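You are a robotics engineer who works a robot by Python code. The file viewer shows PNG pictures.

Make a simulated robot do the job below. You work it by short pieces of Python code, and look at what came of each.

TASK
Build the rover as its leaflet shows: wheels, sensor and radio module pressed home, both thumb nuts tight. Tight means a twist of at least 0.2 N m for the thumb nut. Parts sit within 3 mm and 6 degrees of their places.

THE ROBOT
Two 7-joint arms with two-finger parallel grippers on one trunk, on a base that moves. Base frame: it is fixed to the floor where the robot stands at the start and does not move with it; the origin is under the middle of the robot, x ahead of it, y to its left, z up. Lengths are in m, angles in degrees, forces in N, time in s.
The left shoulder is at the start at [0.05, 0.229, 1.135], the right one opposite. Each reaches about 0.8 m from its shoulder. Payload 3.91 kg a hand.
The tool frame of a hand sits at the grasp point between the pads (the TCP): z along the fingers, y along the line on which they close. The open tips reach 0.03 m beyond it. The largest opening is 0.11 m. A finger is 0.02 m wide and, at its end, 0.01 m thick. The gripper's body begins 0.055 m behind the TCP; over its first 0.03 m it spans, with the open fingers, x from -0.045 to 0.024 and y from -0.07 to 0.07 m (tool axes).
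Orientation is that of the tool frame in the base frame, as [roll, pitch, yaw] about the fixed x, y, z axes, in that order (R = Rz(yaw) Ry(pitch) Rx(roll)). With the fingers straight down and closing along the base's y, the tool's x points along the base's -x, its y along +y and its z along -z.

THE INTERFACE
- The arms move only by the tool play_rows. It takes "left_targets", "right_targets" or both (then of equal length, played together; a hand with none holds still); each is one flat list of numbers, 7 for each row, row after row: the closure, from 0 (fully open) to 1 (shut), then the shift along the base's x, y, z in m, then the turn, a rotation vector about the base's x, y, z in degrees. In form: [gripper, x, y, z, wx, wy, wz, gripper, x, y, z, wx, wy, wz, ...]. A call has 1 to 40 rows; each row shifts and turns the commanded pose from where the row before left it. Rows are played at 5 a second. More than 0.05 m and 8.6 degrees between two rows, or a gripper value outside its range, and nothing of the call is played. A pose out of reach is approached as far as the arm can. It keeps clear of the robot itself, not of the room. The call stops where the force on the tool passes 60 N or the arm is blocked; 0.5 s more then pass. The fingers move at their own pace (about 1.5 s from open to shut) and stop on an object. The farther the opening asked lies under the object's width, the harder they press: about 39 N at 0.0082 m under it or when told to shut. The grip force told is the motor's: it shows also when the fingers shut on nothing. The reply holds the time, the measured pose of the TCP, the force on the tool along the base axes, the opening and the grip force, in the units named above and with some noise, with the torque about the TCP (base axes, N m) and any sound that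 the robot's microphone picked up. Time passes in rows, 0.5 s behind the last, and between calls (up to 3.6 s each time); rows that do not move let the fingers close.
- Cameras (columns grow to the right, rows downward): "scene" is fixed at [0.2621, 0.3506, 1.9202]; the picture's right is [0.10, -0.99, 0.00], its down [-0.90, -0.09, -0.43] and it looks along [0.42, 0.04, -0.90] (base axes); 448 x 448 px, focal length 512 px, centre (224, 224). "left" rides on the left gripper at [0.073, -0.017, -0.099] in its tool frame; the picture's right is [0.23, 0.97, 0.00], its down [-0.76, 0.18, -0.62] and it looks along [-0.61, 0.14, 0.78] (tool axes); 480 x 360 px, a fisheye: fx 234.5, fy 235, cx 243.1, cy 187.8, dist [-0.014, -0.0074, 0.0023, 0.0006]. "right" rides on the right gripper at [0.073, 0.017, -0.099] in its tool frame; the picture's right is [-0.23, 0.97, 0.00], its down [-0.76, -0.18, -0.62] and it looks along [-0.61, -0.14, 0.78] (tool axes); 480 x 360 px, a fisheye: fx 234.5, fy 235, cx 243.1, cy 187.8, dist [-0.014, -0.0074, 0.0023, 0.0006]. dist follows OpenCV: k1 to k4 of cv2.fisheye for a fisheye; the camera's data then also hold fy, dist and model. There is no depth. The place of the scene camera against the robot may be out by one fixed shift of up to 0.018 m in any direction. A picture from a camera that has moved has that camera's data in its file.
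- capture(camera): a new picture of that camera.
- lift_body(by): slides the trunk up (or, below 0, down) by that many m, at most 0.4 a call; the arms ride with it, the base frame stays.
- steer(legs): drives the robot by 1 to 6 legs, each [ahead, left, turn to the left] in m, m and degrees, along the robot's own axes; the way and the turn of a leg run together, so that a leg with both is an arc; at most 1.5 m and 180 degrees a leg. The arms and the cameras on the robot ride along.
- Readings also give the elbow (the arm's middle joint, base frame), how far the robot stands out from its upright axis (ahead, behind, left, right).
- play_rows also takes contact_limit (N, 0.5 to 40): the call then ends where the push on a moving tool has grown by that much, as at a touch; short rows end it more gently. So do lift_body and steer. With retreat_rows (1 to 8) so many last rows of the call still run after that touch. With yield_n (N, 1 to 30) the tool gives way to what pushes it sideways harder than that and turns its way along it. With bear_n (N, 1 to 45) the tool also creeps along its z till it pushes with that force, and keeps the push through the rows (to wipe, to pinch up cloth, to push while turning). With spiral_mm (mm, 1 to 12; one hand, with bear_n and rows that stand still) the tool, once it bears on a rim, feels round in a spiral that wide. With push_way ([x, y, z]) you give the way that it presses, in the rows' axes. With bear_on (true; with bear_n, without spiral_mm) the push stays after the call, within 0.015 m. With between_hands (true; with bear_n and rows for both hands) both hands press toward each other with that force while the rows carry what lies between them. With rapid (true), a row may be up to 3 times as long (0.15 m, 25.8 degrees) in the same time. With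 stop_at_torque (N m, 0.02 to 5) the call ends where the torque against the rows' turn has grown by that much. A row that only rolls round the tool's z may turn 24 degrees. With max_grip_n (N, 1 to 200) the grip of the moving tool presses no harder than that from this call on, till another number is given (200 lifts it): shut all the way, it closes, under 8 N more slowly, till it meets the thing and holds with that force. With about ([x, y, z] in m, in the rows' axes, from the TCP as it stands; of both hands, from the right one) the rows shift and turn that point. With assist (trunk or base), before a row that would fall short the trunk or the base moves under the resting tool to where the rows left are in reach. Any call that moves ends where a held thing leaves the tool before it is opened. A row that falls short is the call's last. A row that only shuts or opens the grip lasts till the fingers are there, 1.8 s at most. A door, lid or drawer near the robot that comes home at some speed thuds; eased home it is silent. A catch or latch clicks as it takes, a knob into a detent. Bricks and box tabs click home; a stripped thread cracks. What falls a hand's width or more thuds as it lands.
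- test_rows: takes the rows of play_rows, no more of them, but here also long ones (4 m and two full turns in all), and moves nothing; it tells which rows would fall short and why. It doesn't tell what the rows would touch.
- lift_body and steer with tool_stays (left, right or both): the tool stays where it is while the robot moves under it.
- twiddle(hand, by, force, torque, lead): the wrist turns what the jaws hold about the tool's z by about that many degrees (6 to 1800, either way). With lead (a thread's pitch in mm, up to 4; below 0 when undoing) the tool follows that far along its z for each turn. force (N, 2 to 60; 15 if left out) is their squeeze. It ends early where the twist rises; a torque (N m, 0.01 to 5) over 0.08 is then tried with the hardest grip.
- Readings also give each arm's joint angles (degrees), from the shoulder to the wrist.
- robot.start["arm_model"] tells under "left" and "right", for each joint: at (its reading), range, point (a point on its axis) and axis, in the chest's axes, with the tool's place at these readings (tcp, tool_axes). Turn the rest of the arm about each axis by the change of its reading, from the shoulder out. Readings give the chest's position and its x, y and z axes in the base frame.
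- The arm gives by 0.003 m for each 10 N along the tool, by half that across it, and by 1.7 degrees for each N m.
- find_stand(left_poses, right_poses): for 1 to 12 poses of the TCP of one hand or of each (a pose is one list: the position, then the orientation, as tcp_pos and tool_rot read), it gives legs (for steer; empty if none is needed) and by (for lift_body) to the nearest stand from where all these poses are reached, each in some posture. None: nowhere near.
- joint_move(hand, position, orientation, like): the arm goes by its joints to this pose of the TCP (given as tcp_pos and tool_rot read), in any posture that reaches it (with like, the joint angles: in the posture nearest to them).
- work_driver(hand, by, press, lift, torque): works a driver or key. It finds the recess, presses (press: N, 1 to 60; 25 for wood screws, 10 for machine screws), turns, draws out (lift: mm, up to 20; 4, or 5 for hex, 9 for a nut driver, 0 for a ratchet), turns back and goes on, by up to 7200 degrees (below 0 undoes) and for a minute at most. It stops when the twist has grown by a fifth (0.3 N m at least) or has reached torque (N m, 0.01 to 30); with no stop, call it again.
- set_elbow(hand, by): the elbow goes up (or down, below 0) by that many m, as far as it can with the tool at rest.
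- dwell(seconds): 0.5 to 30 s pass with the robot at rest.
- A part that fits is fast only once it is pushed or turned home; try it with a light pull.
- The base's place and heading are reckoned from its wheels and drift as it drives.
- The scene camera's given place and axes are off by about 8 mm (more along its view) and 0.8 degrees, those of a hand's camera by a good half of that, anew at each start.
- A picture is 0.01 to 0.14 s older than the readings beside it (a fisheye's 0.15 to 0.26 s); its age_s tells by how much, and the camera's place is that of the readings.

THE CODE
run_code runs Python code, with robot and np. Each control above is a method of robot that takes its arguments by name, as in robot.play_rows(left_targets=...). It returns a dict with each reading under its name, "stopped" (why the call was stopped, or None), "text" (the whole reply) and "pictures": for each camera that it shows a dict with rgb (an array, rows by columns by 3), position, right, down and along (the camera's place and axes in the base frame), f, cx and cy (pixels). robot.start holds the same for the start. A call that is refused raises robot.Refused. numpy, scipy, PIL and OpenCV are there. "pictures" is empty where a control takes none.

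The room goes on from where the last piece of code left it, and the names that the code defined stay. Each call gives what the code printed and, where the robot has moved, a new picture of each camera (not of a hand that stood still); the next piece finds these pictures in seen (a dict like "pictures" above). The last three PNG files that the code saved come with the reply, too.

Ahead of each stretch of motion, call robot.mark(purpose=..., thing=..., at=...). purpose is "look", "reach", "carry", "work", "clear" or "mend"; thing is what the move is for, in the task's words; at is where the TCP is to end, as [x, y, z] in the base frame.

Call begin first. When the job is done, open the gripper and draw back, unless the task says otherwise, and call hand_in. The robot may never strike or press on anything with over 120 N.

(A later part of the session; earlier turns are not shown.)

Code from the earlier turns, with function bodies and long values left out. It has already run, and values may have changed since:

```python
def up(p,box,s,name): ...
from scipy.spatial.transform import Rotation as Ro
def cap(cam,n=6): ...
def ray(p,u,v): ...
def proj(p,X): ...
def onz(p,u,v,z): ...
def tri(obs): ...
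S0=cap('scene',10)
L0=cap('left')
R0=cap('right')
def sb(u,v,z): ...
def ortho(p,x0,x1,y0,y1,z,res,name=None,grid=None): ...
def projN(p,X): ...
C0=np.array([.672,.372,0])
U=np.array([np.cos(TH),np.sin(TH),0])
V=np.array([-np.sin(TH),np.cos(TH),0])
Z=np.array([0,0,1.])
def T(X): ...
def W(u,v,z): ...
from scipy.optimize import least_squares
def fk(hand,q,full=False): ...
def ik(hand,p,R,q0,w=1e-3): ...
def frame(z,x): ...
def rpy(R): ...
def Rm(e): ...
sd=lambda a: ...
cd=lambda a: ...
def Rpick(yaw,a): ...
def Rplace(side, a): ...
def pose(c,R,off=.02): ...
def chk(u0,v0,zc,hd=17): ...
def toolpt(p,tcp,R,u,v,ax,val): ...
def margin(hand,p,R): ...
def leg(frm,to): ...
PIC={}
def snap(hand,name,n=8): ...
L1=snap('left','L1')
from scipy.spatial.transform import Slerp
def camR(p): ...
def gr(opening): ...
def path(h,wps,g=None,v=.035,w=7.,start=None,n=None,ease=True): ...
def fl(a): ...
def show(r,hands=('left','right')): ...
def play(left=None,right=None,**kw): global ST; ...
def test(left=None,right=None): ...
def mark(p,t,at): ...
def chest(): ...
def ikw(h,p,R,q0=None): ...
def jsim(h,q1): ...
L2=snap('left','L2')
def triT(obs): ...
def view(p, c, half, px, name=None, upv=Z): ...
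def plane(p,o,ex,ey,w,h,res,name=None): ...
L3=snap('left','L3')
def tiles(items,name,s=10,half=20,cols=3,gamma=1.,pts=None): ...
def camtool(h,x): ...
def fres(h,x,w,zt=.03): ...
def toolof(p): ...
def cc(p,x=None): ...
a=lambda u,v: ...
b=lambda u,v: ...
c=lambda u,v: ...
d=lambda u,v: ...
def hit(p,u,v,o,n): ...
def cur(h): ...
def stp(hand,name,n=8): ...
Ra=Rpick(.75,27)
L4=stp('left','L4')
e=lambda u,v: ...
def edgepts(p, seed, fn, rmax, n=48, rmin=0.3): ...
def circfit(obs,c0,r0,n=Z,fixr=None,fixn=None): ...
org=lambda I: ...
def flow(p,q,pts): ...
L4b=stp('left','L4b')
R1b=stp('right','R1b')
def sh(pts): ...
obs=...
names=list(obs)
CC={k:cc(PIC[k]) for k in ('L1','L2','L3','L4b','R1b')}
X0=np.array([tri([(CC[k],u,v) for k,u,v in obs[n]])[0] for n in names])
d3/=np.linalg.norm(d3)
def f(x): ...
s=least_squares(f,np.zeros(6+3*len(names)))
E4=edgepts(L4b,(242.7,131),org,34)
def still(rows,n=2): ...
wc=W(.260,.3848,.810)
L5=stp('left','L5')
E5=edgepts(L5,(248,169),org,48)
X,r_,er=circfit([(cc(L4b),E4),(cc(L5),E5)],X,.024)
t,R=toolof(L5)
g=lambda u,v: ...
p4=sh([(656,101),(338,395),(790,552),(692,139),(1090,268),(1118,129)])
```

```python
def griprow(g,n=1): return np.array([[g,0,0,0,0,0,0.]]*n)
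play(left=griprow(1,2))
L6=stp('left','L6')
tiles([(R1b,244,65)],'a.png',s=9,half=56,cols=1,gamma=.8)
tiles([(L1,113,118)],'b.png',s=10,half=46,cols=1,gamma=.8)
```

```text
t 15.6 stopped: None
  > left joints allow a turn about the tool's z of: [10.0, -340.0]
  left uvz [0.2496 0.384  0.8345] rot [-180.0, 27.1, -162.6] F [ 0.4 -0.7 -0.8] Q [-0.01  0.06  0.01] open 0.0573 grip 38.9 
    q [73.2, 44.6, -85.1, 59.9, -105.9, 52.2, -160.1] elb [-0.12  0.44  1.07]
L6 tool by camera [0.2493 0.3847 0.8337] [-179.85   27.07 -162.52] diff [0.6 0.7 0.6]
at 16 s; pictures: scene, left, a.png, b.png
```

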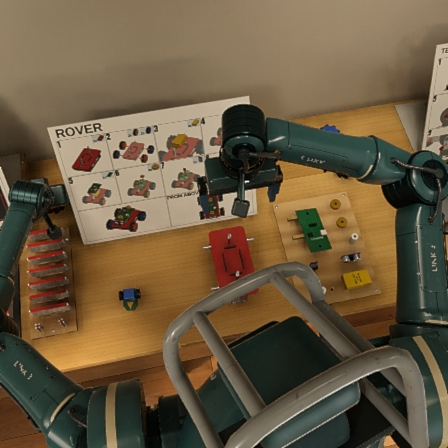

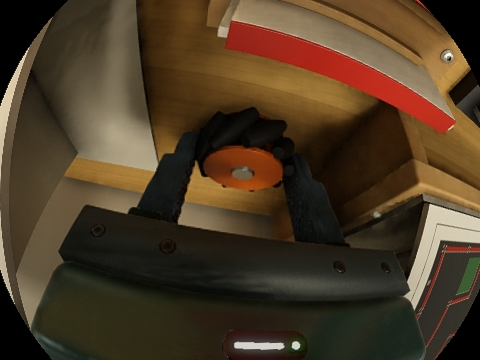

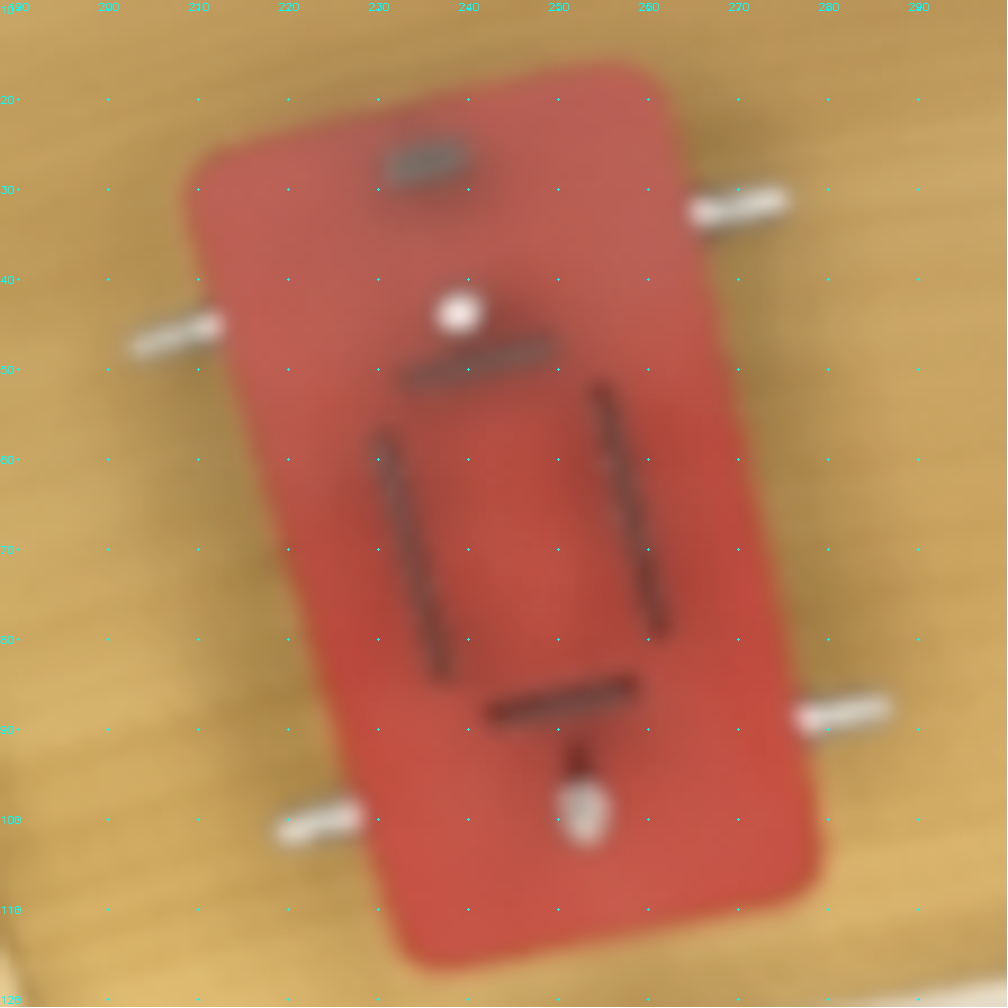

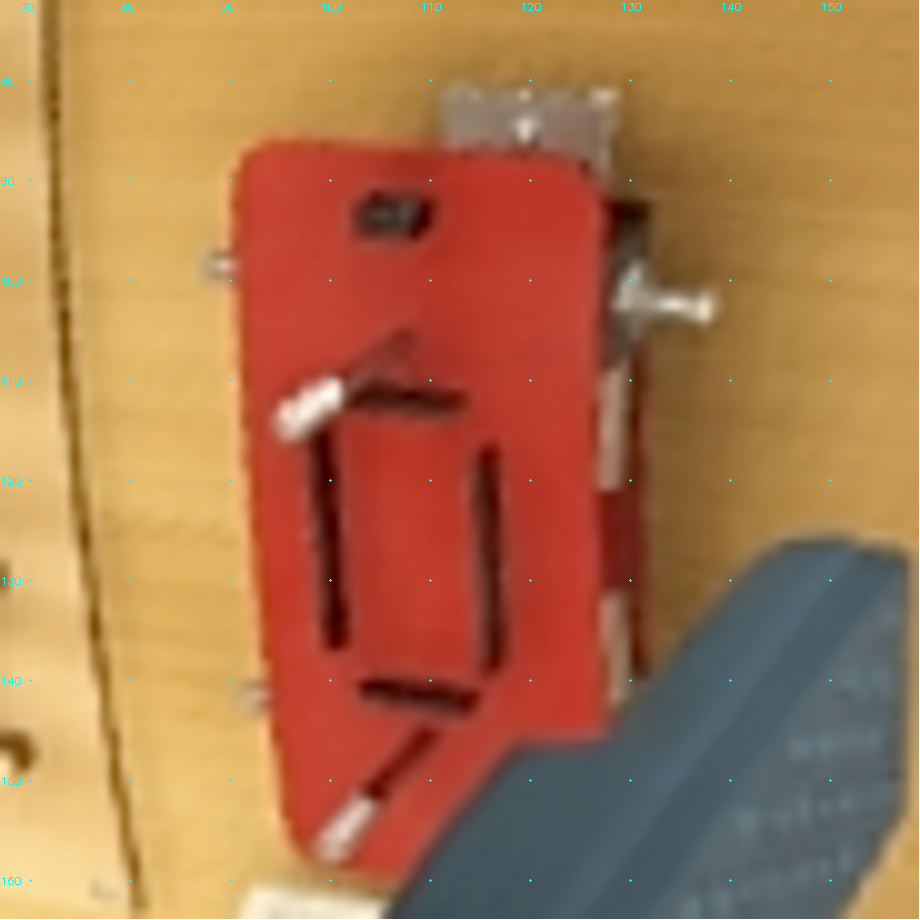

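```python
cL1=cc(L1); cL1['position']=cL1['position']+np.array([-.0015,-.001,0]); cR1=cc(R1b)
for n,l_,r_ in [('NL',(138.7,102.8),(275.5,31)),('NR',(87.3,98.2),(202.4,47.8)),('FR',(90.6,141.3),(218.6,101.7)),('sock',(106,93.4),(235.3,26.9)),('studN',(95.8,114.5),(238.9,43.7)),('studF',(100,156.6),(253.1,100.8)),('wallF',(108.8,141.5),(250.3,86.6))]:
    print(n,triT([(cL1,*l_),(cR1,*r_)]))
print('FL',T(onz(cR1,287,87.3,.836)))
print('toy',triT([(cL1,690/3,20+328/3),(cR1,1116/3-.7,125/3-.3)]))
def Rplace(side,a,yaw=0):
    return Ro.from_euler('z',yaw,degrees=True).as_matrix()@frame(-side*V*cd(a)-Z*sd(a),-side*V*sd(a)+Z*cd(a))
t,R=cur('left'); Rb=Rplace(1,27)
def mid(A,B,s): return Slerp([0,1],Ro.from_matrix([A,B]))(s).as_matrix()
wps=[(t-R[:,2]*.02+Z*.008,R),(t-R[:,2]*.10+Z*.006,R),(t-R[:,2]*.15-U*.01,R),(W(.09,.33,.98),mid(R,Rb,.25)),(W(.05,.22,.94),mid(R,Rb,.7)),(W(.052,.15,.885),Rb)]
rows=path('left',wps,v=.025); print(len(rows))
test(left=path('left',wps+[(W(.052,.065,.848),Rb)],v=.025))
```

```text
NL (array([-0.0467,  0.0497,  0.8323]), [array([-0.2, -0.4]), array([0.4, 0.4])])
NR (array([-0.0463, -0.0722,  0.8309]), [array([-0.1, -0.2]), array([0.2, 0.2])])
FR (array([ 0.0544, -0.0718,  0.8329]), [array([-0. , -0.1]), array([0.1, 0.1])])
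sock (array([-0.0668, -0.0112,  0.853 ]), [array([-0.1, -0.1]), array([0.1, 0.1])])
studN (array([-0.0405, -0.0112,  0.8927]), [array([-0.1, -0.1]), array([0.2, 0.1])])
studF (array([ 0.0481, -0.0112,  0.8923]), [array([0., 0.]), array([-0., -0.])])
wallF (array([ 0.0363, -0.0111,  0.8513]), [array([-0.2, -0.3]), array([0.3, 0.3])])
FL [0.0529 0.0494 0.836 ]
toy (array([-0.0131,  0.2313,  0.8124]), [array([-0.2, -0.5]), array([0.4, 0.4])])
26
every row is in reach
at 16 s; pictures: scene
```

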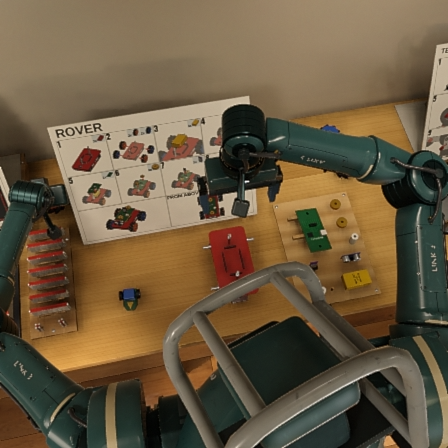

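```python
def boxpts(lo,hi,st=.012):
    g=[np.linspace(l,h,max(2,int(np.ceil((h-l)/st))+1)) for l,h in zip(lo,hi)]; return np.array(np.meshgrid(*g)).reshape(3,-1).T
def cylpts(c,ax,r,z0,z1,n=16):
    ax=np.array(ax,float); e1=np.cross(ax,[.3,.9,.1]); e1/=np.linalg.norm(e1); e2=np.cross(ax,e1)
    return np.array([np.array(c)+ax*z+r*(e1*np.cos(a)+e2*np.sin(a)) for z in np.linspace(z0,z1,max(2,int((z1-z0)/.012))) for a in np.arange(n)*2*np.pi/n])
def handpts(h,o):
    sg=-1 if h=='left' else 1
    return dict(finger=np.vstack([boxpts([-.01,o/2,-.055],[.01,o/2+.014,.003]),boxpts([-.01,-o/2-.014,-.055],[.01,-o/2,.003]),boxpts([-.01,o/2,0],[.01,o/2+.009,.03],.007),boxpts([-.01,-o/2-.009,0],[.01,-o/2,.03],.007)]),
      body=boxpts([-.045,-.054,-.11],[.024,.054,-.055]),wrist=np.vstack([cylpts([0,0,0],[0,0,1],.038,-.16,-.11),cylpts([0,0,0],[0,0,1],.05,-.225,-.16)]),cam=boxpts([.063,sg*.019-.016,-.127],[.099,sg*.019+.016,-.091]))
def slab(o,v0,v1):
    Rl=np.array([[cd(30),0,sd(30)],[0,1,0],[-sd(30),0,cd(30)]]); return (np.array([o[0],0,o[1]]),Rl,np.array([0,v0,0]),np.array([.006,v1,.3]))
def ab(lo,hi): return (np.zeros(3),np.eye(3),np.array(lo),np.array(hi))
OB=dict(table=ab([-.155,-2,.7],[.5,2,.798]),leaf=slab((.130,.80),-.1,.3215),maze=slab((.19,.853),.446,.9),shelf=ab([.185,.437,.8],[.39,.9,.851]),rack=ab([-.08,.355,.8],[.174,.9,.838]),toy=ab([-.045,.205,.8],[.005,.26,.825]),
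 chassis=ab([-.077,-.056,.8],[.085,.034,.855]),studs=ab([-.044,-.015,.8],[.052,-.007,.894]),tray=ab([-.12,-.32,.8],[.125,-.175,.85]),teach=ab([.06,-.7,.8],[.3,-.44,.95]),wall=ab([.39,-2,.7],[.6,2,2]))
OFF=np.zeros(3)
def clear(h,rows,held=None,start=None,opening=None,thr=.02):
    t,R=start or cur(h); res={}
    for i,r in enumerate(rows):
        hp=handpts(h,opening or (1-r[0])*.11)
        if held is not None: hp['held']=held
        for k in range(2):
            t=t+r[1:4]/2; R=Ro.from_rotvec(np.radians(r[4:])/2).as_matrix()@R
            for pn,P_ in hp.items():
                X=(P_@R.T+t-C0)@np.c_[U,V,Z]-OFF
                for on,(o,Rl,lo,hi) in OB.items():
                    q=abs((X-o)@Rl-(lo+hi)/2)-(hi-lo)/2; dd=(np.linalg.norm(np.maximum(q,0),axis=1)+np.minimum(q.max(1),0)).min()
                    if dd<res.get((on,pn),(thr,))[0]: res[(on,pn)]=(round(float(dd),4),i)
    print(len(rows),'rows',res)
def wheelpts(a,c=(0,0,.026)): return cylpts(c,[sd(a),0,cd(a)],.03,-.012,.012)
clear('left',rows,wheelpts(27),opening=.058,thr=.03)
clear('left',rows[9:],wheelpts(27),start=(t+rows[:9,1:4].sum(0),Ro.from_rotvec(np.radians(rows[:9,4:].sum(0))).as_matrix()@R),opening=.058,thr=.03)
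print(rows[:12].round(3))
```

```text
26 rows {('table', 'finger'): (0.0083, 0), ('maze', 'finger'): (0.0183, 1), ('shelf', 'finger'): (0.0092, 0), ('leaf', 'body'): (0.0089, 1), ('maze', 'body'): (0.0071, 0), ('shelf', 'body'): (0.0246, 0), ('leaf', 'wrist'): (0.0271, 0), ('table', 'held'): (0.0045, 0), ('shelf', 'held'): (0.0226, 1), ('leaf', 'finger'): (0.02, 4)}
17 rows {}
[[ 1.    -0.002 -0.001  0.008  0.     0.     0.   ]
 [ 1.    -0.006 -0.002  0.017  0.     0.     0.   ]
 [ 1.    -0.009 -0.003  0.022  0.     0.     0.   ]
 [ 1.    -0.011 -0.003  0.022  0.     0.     0.   ]
 [ 1.    -0.012 -0.004  0.021  0.     0.     0.   ]
 [ 1.    -0.013 -0.004  0.021  0.     0.     0.   ]
 [ 1.    -0.015 -0.005  0.019  0.     0.     0.   ]
 [ 1.    -0.016 -0.007  0.007 -3.06   1.617  2.433]
 [ 1.    -0.017 -0.015  0.004 -4.886  2.582  3.884]
 [ 1.    -0.016 -0.02   0.003 -4.886  2.582  3.884]
 [ 1.    -0.012 -0.021  0.002 -4.886  2.582  3.884]
 [ 1.    -0.007 -0.017  0.    -4.886  2.582  3.884]]
at 16 s; pictures: none, as the robot has not moved
```

```python
pB=W(.054,.108,.840)-Rb[:,2]*.026
wps=wps[:4]+[(W(.055,.21,.925),mid(R,Rb,.72)),(pB,Rb)]
rows=still(path('left',wps,v=.025)); clear('left',rows,wheelpts(27),opening=.058,thr=.03)
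mark('carry','orange wheel',W(.054,.05,.833)-Rb[:,2]*.026)
play(left=rows)
L7=stp('left','L7'); print(T(pB)); R2=stp('right','R2')
up(L7,(0,0,480,360),3,'a.png'); up(R2,(180,0,400,160),5,'b.png')
```

```text
28 rows {('table', 'finger'): (0.0083, 0), ('maze', 'finger'): (0.0183, 1), ('shelf', 'finger'): (0.0092, 0), ('leaf', 'body'): (0.0089, 1), ('maze', 'body'): (0.0071, 0), ('shelf', 'body'): (0.0246, 0), ('leaf', 'wrist'): (0.0271, 0), ('table', 'held'): (0.0045, 0), ('shelf', 'held'): (0.0226, 1), ('leaf', 'finger'): (0.02, 4), ('toy', 'body'): (0.0125, 27)}
t 21.3 stopped: None
  > left joints allow a turn about the tool's z of: [90.0, -300.0]
  left uvz [0.0526 0.1304 0.8514] rot [179.8, -63.0, -72.9] F [ 0.3 -0.7 -0.8] Q [-0.    0.03 -0.01] open 0.0573 grip 38.3 
    q [55.8, 52.0, -78.5, 91.8, -44.5, 47.6, -85.7] elb [-0.18  0.47  1.02]
L7 tool by camera [0.0536 0.1295 0.8509] [179.96 -63.08 -73.03] diff [-0.1 -1.   1.1]
[0.054  0.1312 0.8518]
R2 tool by camera [ 0.0153 -0.0176  1.1326] [ 179.95    0.05 -163.04] diff [ 0.1 -0.8  0.3]
at 21 s; pictures: scene, left, a.png, b.png
```

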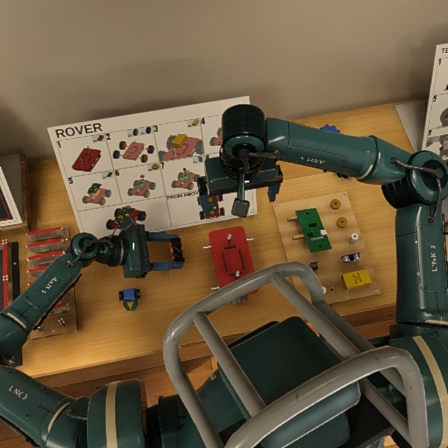

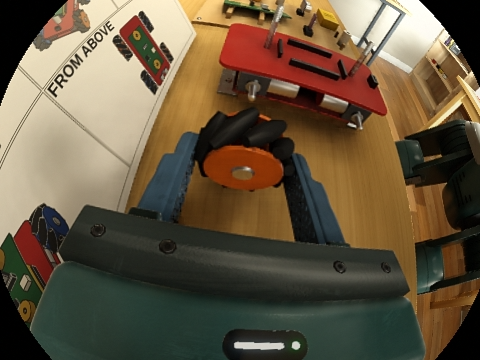

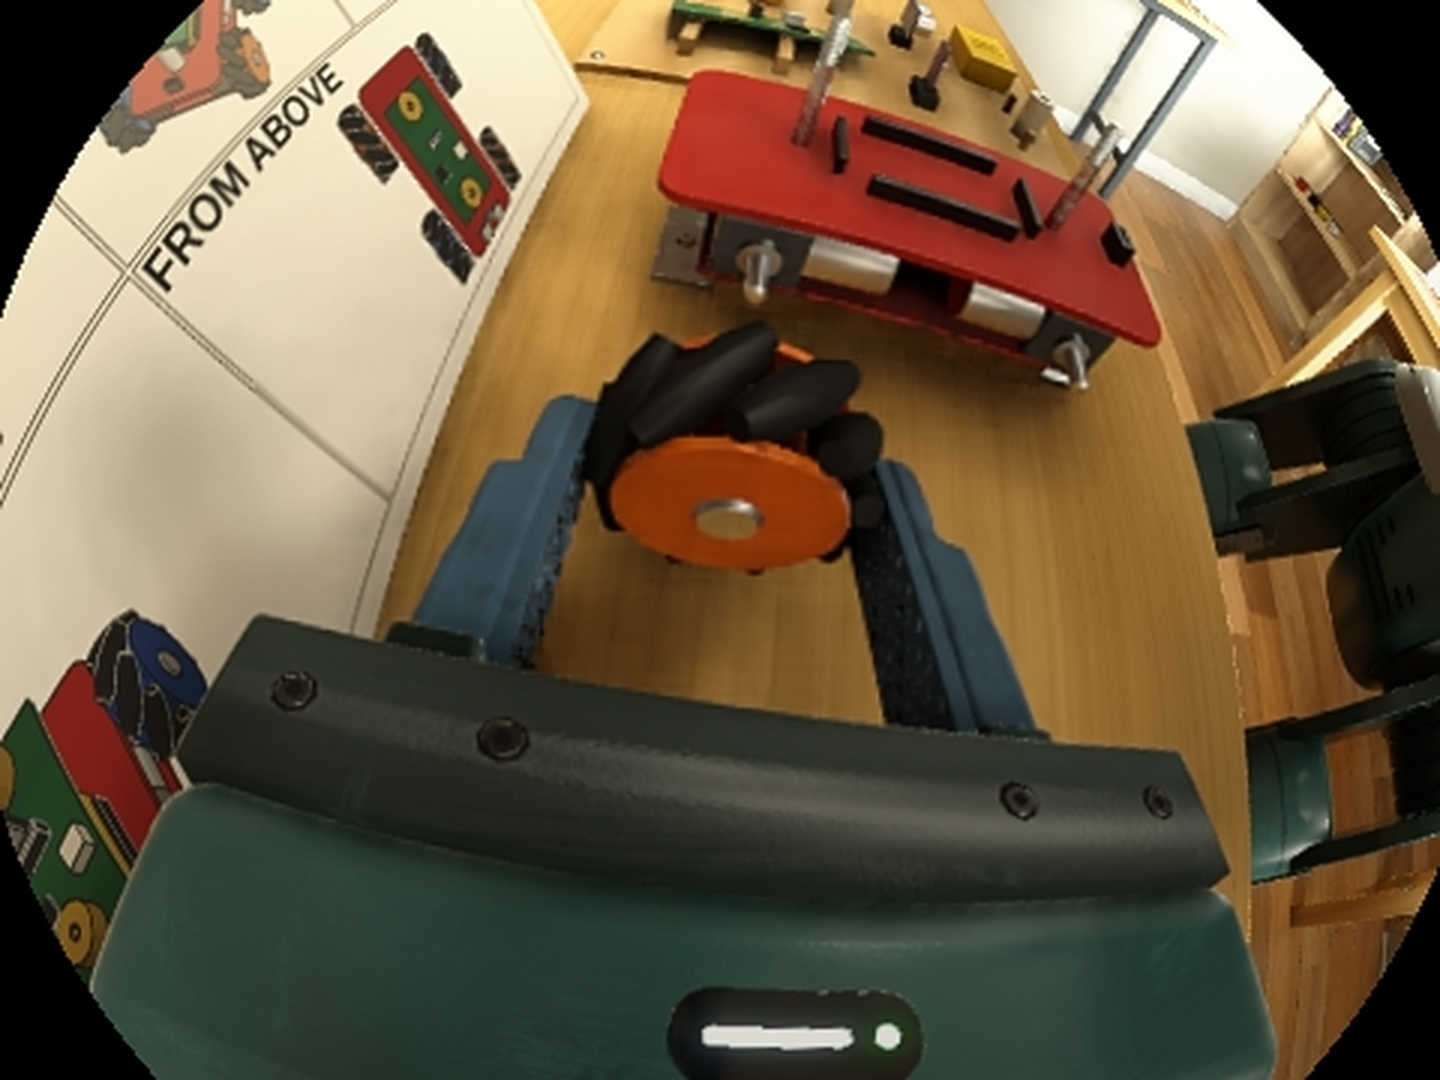

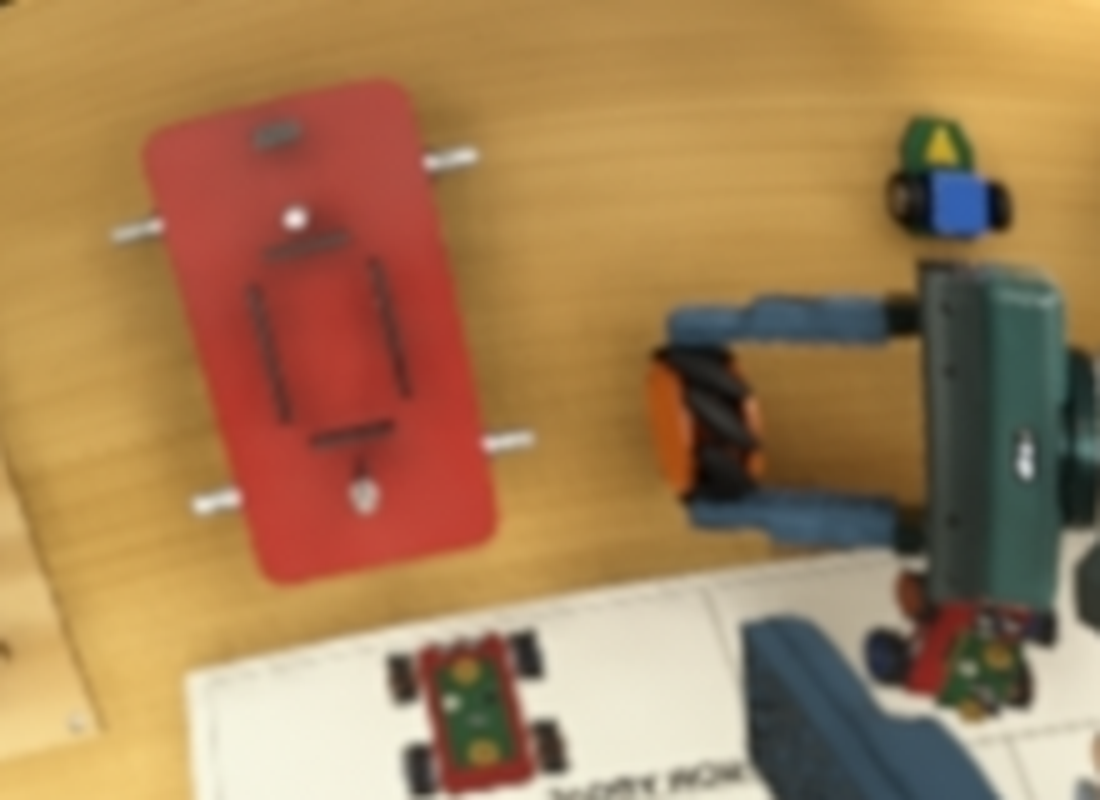

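```python
tiles([(L7,252,91),(L7,357,120),(L7,373,81),(L7,281,12),(L7,369,46),(L7,199,25)],'a.png',s=14,half=15,cols=3,gamma=.7)
tiles([(R2,325,85)],'b.png',s=14,half=32,cols=1,gamma=.7)
tiles([(L7,245,150)],'c.png',s=8,half=62,cols=1,gamma=.6)
```

```text
at 21 s; pictures: a.png, b.png, c.png
```

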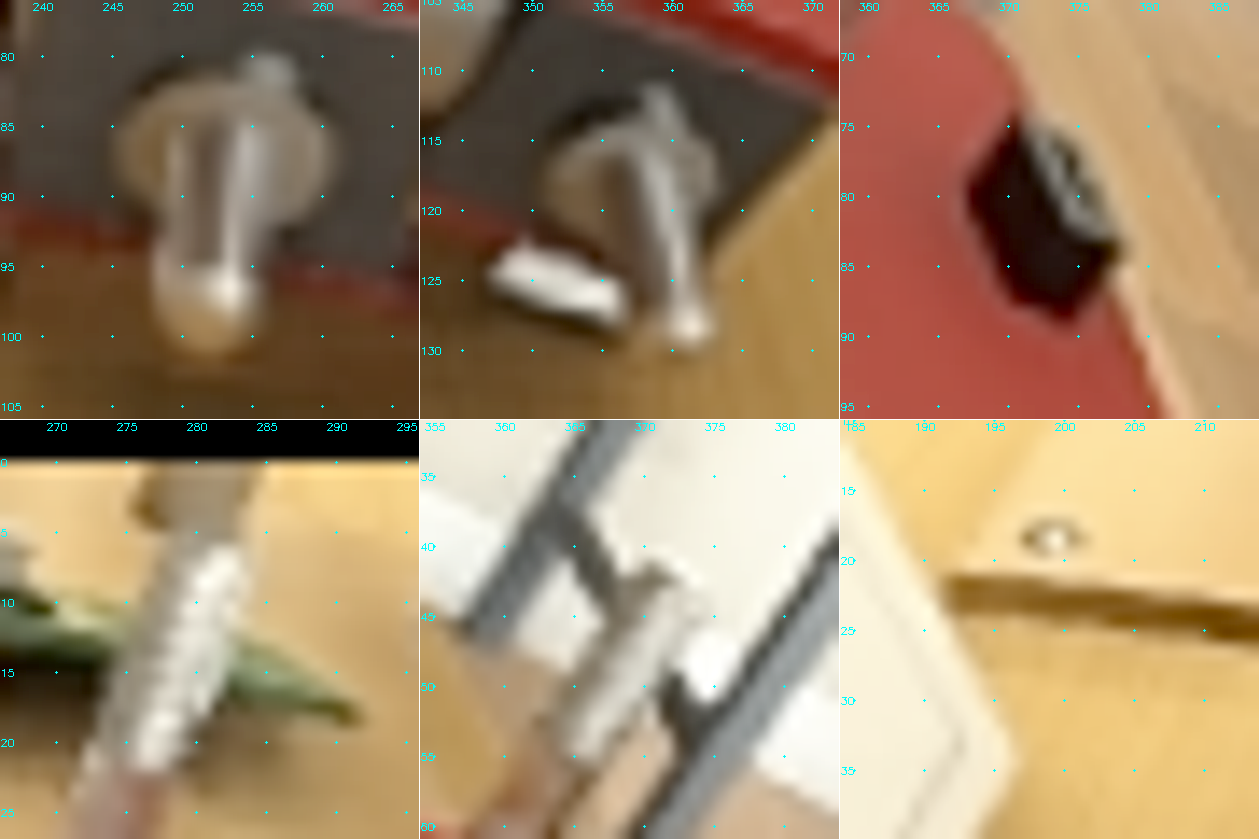

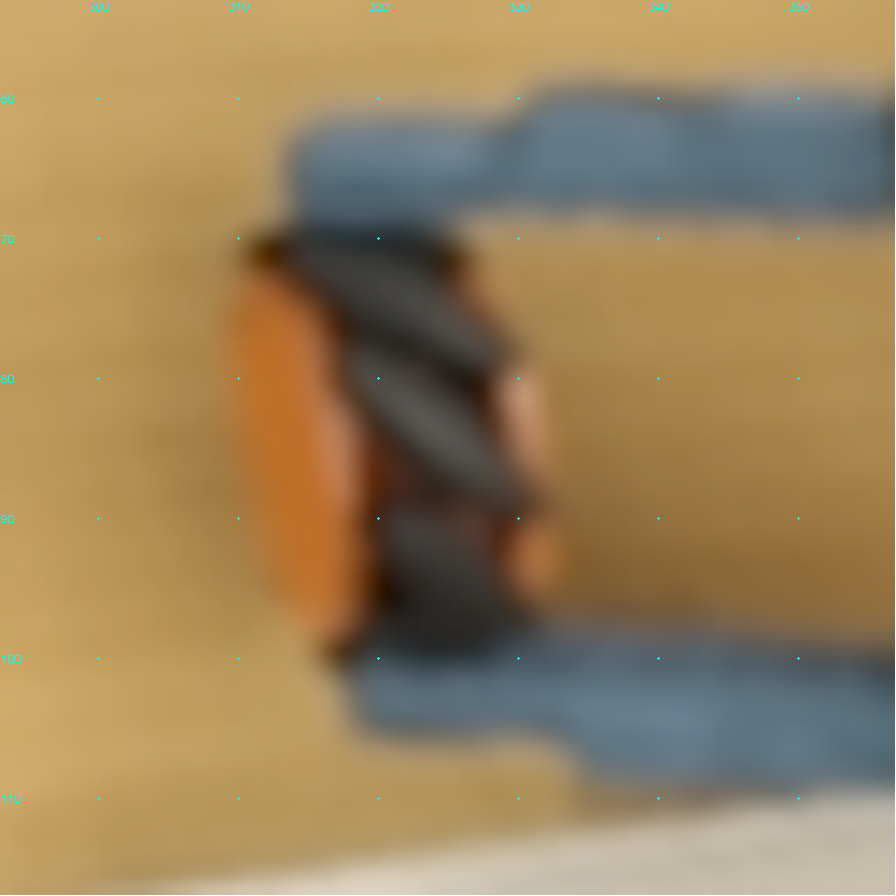

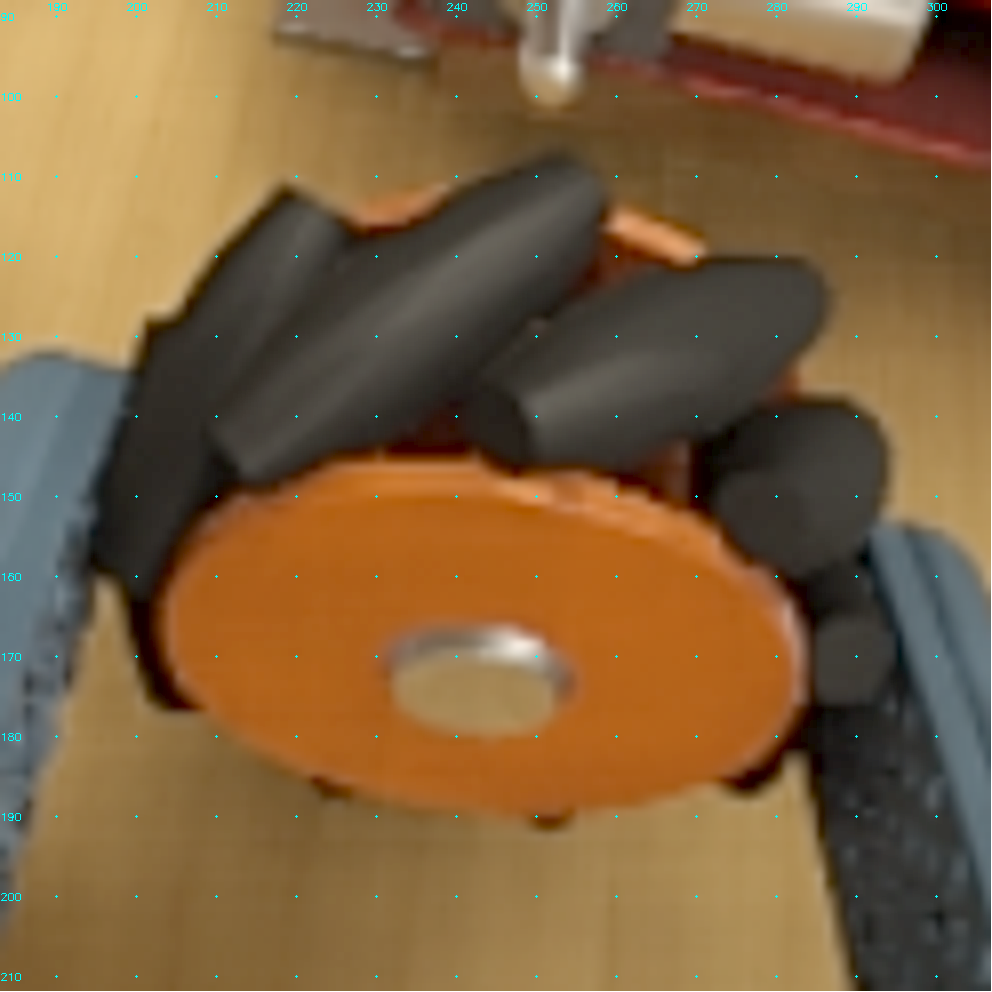

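```python
c7=cc(L7); cR2=cc(R2)
for n,l_,r_ in [('FL',(251.7,98.8),(286.8,87.3)),('NL',(360,128.6),(275.4,31)),('sock',(374.2,78.6),(235.3,26.9)),('studN',(371,43),(238.9,43.7)),('trayscrew',(199,18.4),(587/3-.7,435/3-.4)),('lfBR',(196.5,34.5),(654/3-.7,406/3-.2))]:
    print(n,triT([(c7,*l_),(cR2,*r_)]))
def ringres(p,pts,c,n,r):
    D=np.array([ray(p,*q) for q in pts]); t=((c-p['position'])@n)/(D@n); X=p['position']+D*t[:,None]
    Y=c+(X-c)/np.linalg.norm(X-c,axis=1)[:,None]*r; tan=np.cross(n,Y-c); a=projN(p,Y); b_=projN(p,Y+tan*.01)-a; b_/=np.linalg.norm(b_,axis=1)[:,None]
    dlt=np.array(pts)-a; return dlt[:,0]*b_[:,1]-dlt[:,1]*b_[:,0]
def ring(p,c,n,r,k=24): return projN(p,cylpts(c,n,r,0,0,k)[:k])
E7=edgepts(L7,(243,168),org,48)
lowr=E7[E7[:,1]>176]; upr=E7[E7[:,1]<156]; inn=np.array([(228,114.2),(233,112.6),(238,111.6),(260,113.6),(265,115.6),(270,118.2)])
rin=np.array([(309.4,76),(309.5,80),(310.6,87),(312.7,94),(315.3,98.3),(311.5,72.3),(317,99)])
t7,R7=toolof(L7)
def f(x,useR=1):
    n=R7@np.array([sd(x[3]),0,cd(x[3])]); c=t7+R7@x[:3]/1000; r=x[4]/1000
    return np.r_[ringres(c7,lowr,c,n,r),ringres(c7,upr,c+n*x[5]/1000,n,r),ringres(c7,inn,c+n*x[6]/1000,n,r),useR*ringres(cR2,rin,c+n*x[6]/1000,n,r),proj(c7,c-n*x[7]/1000)-[242.6,174.2],x[1]/.5,(x[3]-27)/1.5,(x[5]-2)/.5,(x[7]-1.5)/.5]
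s=least_squares(f,[-3,0,16,27,24.5,2,24,1.5],loss='soft_l1',f_scale=.4); print(s.x,np.median(abs(s.fun)))
x=s.x; n=R7@np.array([sd(x[3]),0,cd(x[3])]); c=t7+R7@x[:3]/1000; print('inner face',T(c+n*x[6]/1000),R7.T@(c+n*x[6]/1000-t7))
ft=[t7+R7@np.array([sx*.0096,sy*yy,.03]) for sx in(1,-1) for sy in (1,-1) for yy in (.0287,.0372)]
tiles([(R2,325,85)],'b.png',s=14,half=32,cols=1,gamma=.7,pts=[np.vstack([projN(cR2,np.array(ft)),ring(cR2,c+n*x[6]/1000,n,x[4]/1000)])])
```

```text
FL (array([0.0523, 0.0491, 0.8369]), [array([-0.4, -0.3]), array([ 0. , -0.2])])
NL (array([-0.0473,  0.0483,  0.8374]), [array([0.3, 0.2]), array([-0.1,  0.2])])
sock (array([-0.067 , -0.0109,  0.8595]), [array([-0.2, -0.2]), array([ 0.1, -0.2])])
studN (array([-0.0409, -0.0112,  0.8945]), [array([-0.1, -0.1]), array([ 0. , -0.1])])
trayscrew (array([ 0.1388, -0.1513,  0.8013]), [array([-0.8, -0.4]), array([-0.1, -0.7])])
lfBR (array([ 0.1297, -0.0995,  0.8006]), [array([-1.1, -0.6]), array([-0.1, -0.8])])
[ 0.0904  0.0074 11.7602 26.1098 22.7858  2.0116 25.3326  1.4192] 0.1647524360537069
inner face [0.0536 0.0936 0.8453] [0.0112 0.     0.0345]
at 21 s; pictures: b.png
```

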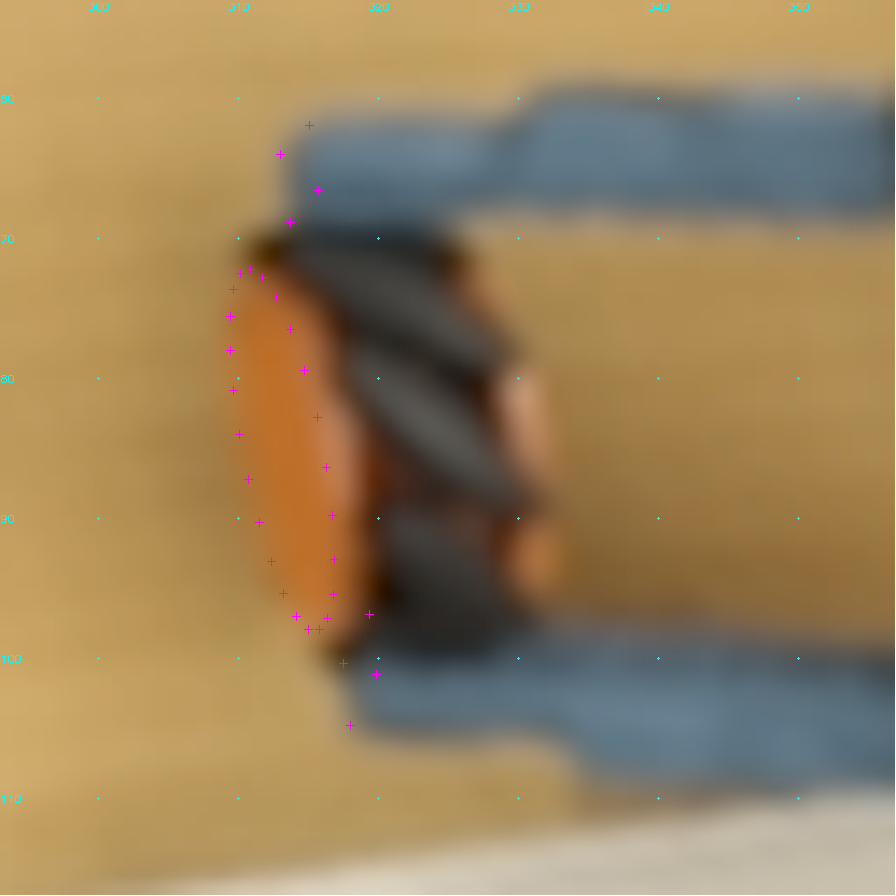

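```python
def D(u,v,z): return u*U+v*V+z*Z
def rel(h,d,**kw):
    t,R=cur(h); return path(h,[(t+d,R)],**kw)
rows=rel('left',D(-.0013,-.039,-.007),v=.015); clear('left',rows,opening=.058)
play(left=rows)
mark('work','orange wheel',cur('left')[0]-V*.022)
play(left=griprow(1,5),bear_n=25,spiral_mm=4,push_way=fl(-V))
L8=stp('left','L8'); R3=stp('right','R3')
up(L8,(120,60,400,260),4,'a.png'); up(R3,(220,40,340,130),8,'b.png')
```

```text
5 rows {('toy', 'body'): (0.0131, 0)}
t 22.7 stopped: None
  > left joints allow a turn about the tool's z of: [100.0, -310.0]
  left uvz [0.0506 0.0914 0.8453] rot [180.0, -63.0, -73.1] F [-0.1 -0.2 -0.8] Q [-0.03  0.01  0.  ] open 0.0573 grip 39.3 
    q [56.4, 47.6, -80.3, 92.6, -47.9, 43.0, -81.8] elb [-0.16  0.46  1.02]
t 43.2 stopped: None
  > left joints allow a turn about the tool's z of: [100.0, -310.0]
  > the left tool went since the first touch: [-0.0003, -0.0001, 0.0009]
  left uvz [0.0506 0.0529 0.848 ] rot [-178.3, -62.7, -74.6] F [ 0.9  7.1 -0.9] Q [ 0.12 -0.06  0.08] open 0.0573 grip 38.9 
    q [57.1, 43.0, -81.1, 93.3, -53.3, 39.1, -76.0] elb [-0.15  0.44  1.01]
L8 tool by camera [0.0514 0.0523 0.8471] [-178.36  -62.66  -74.48] diff [-0.6 -0.8  1. ]
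R3 tool by camera [ 0.0156 -0.0174  1.1332] [ 179.97   -0.03 -163.09] diff [-0.5  0.4 -2. ]
at 43 s; pictures: scene, left, a.png, b.png
```

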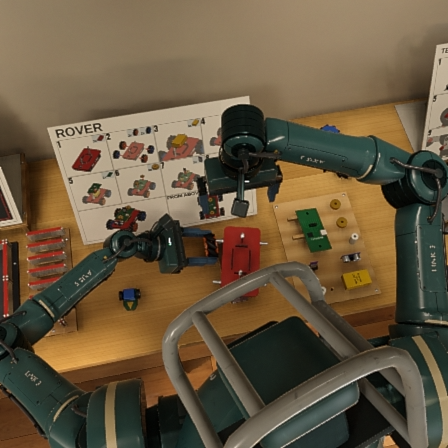

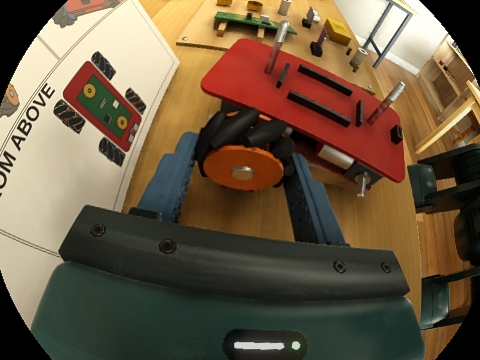

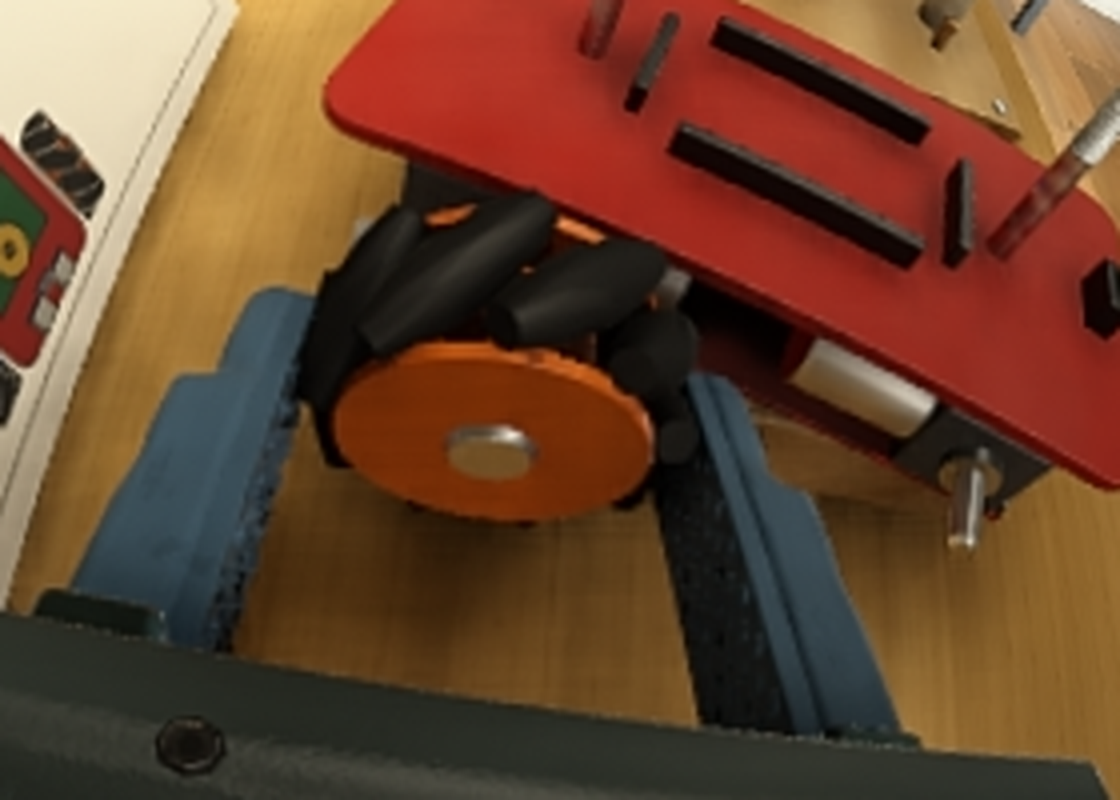

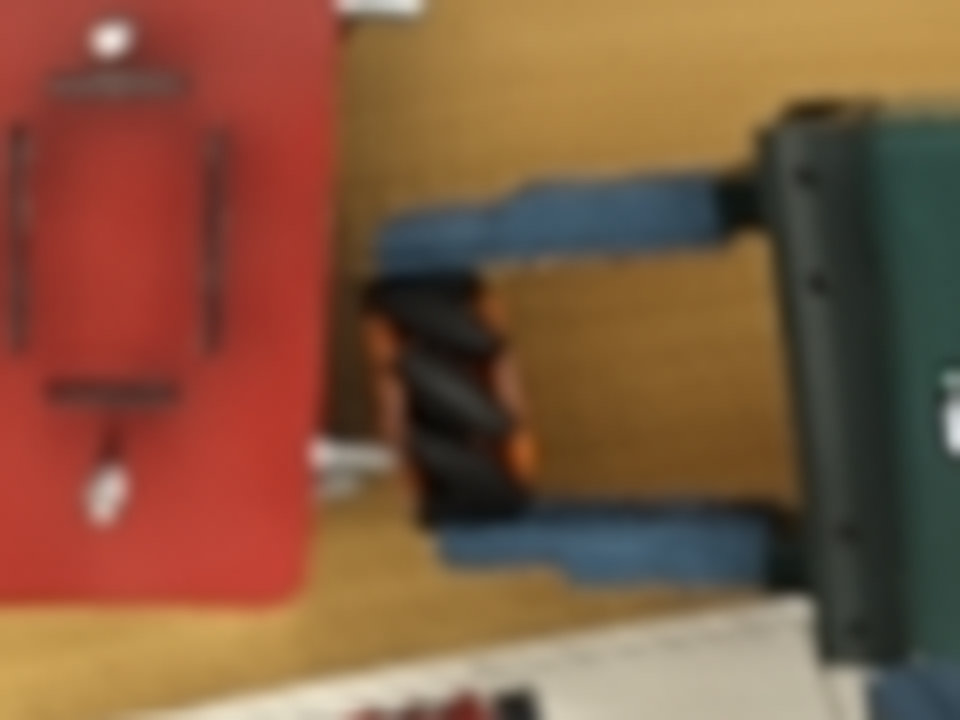

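```python
S2=snap('scene','S2')
up(L8,(140,0,440,240),4.5,'a.png'); up(R3,(160,0,340,140),7,'b.png')
tiles([(S0,233,265),(S2,233,265)],'c.png',s=7,half=50,cols=2)
```

```text
at 43 s; pictures: a.png, b.png, c.png
```

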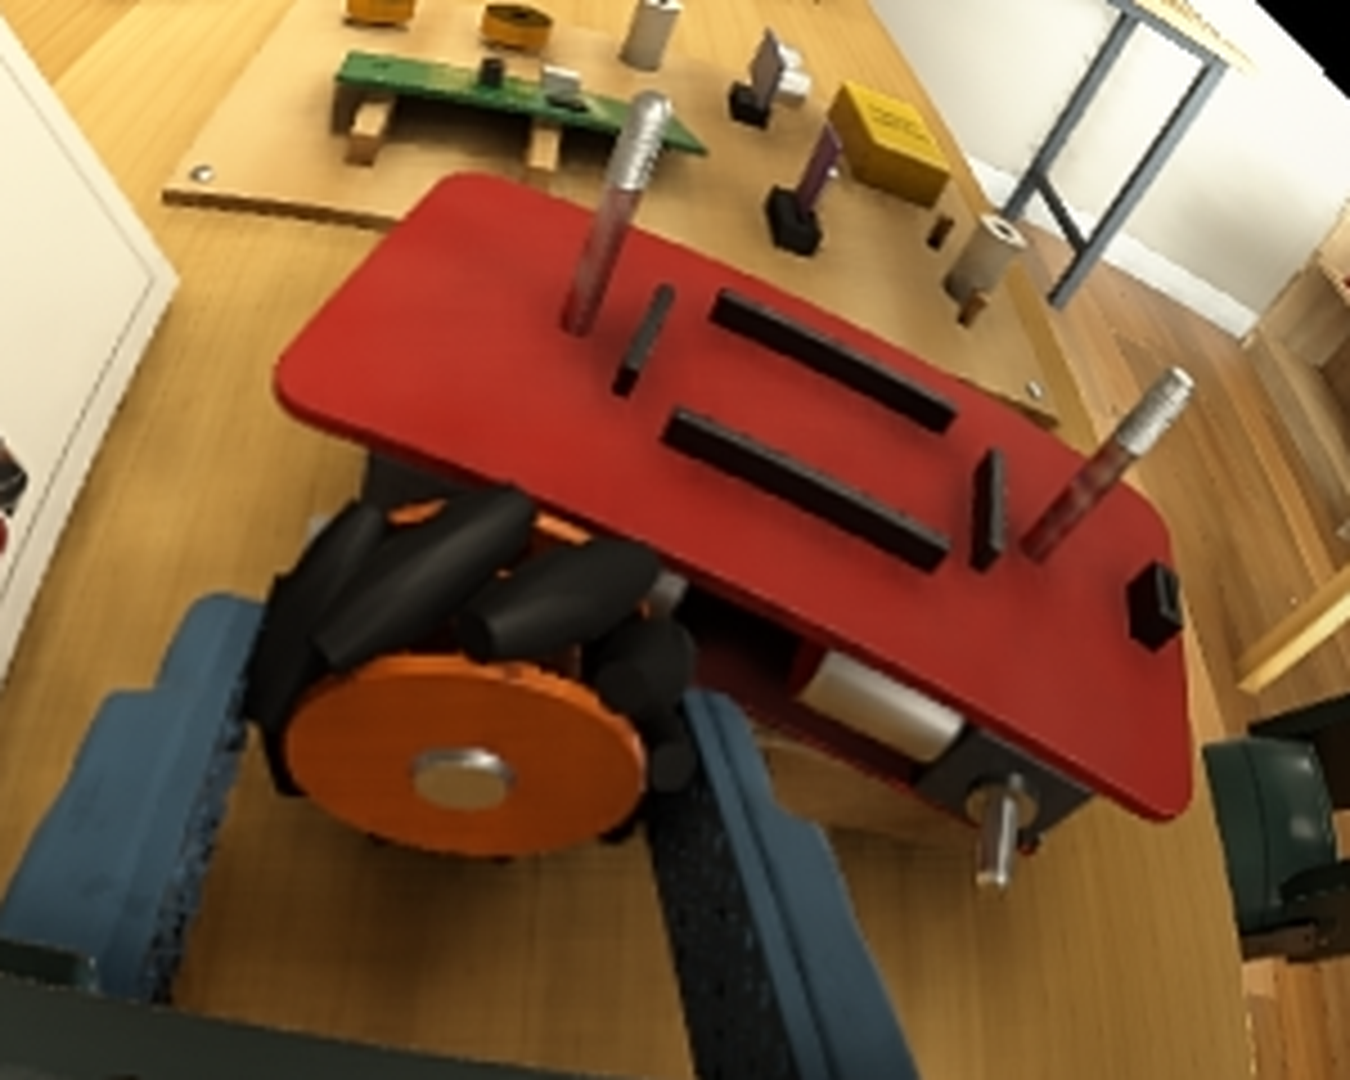

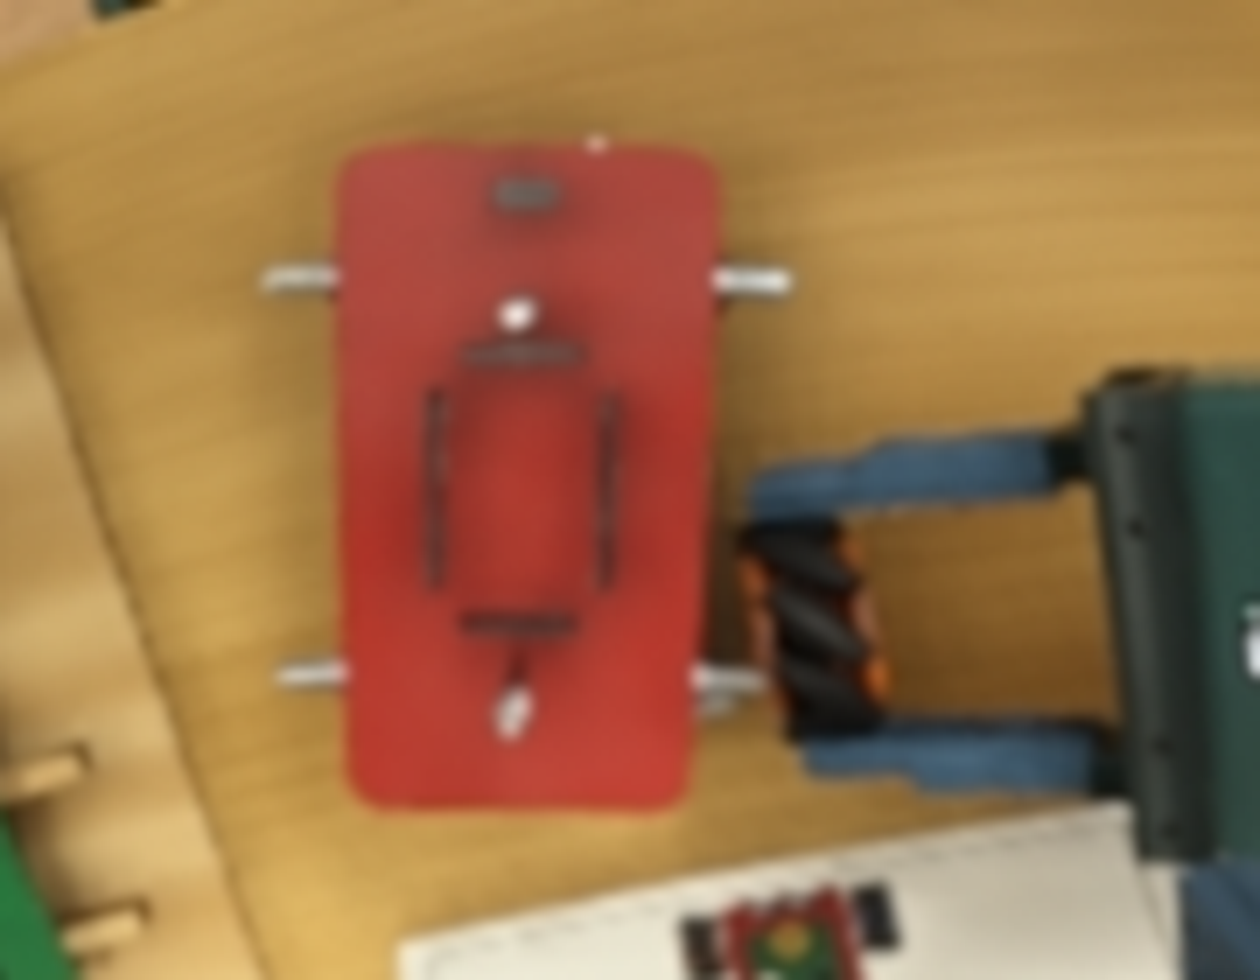

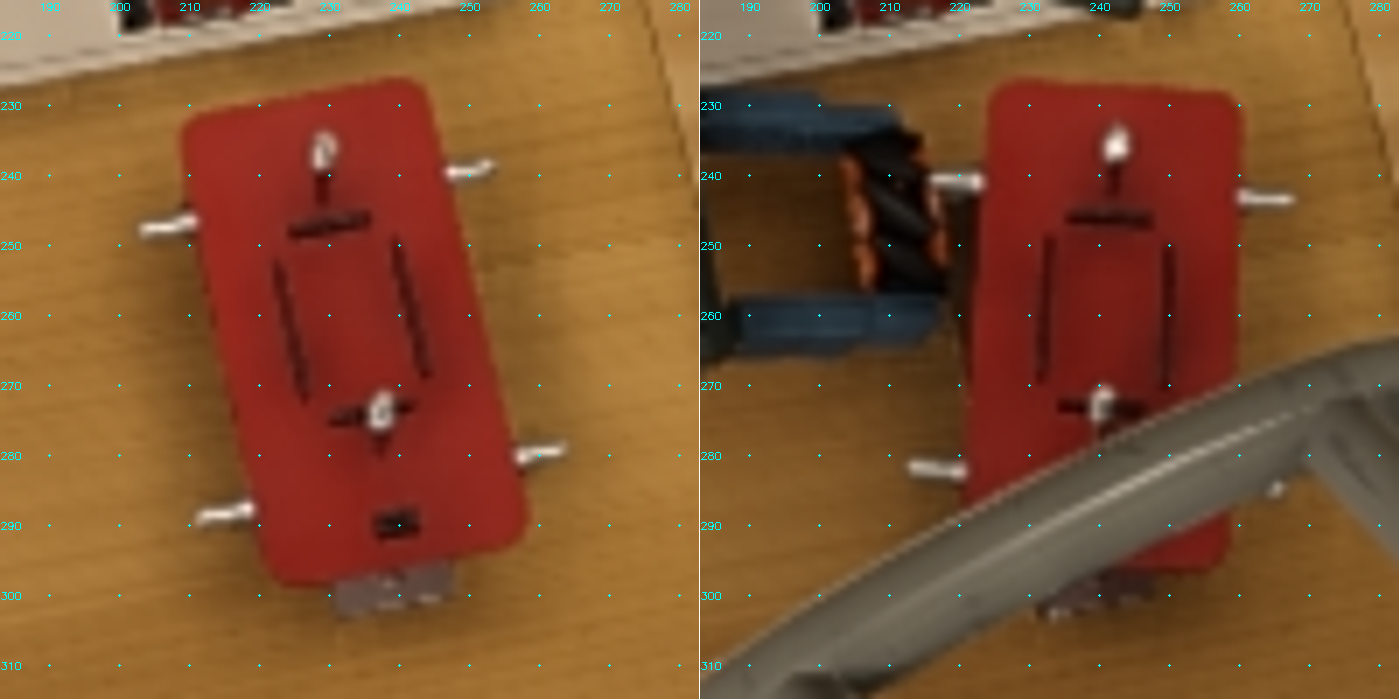

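```python
tiles([(L7,245,75),(L7,350,105),(L8,235,110),(L8,335,175)],'a.png',s=8,half=40,cols=2,gamma=.55)
tiles([(L0,260,222),(R0,416,150),(L1,115,95),(S0,238,295)],'b.png',s=14,half=22,cols=2,gamma=.7)
```

```text
at 43 s; pictures: a.png, b.png
```

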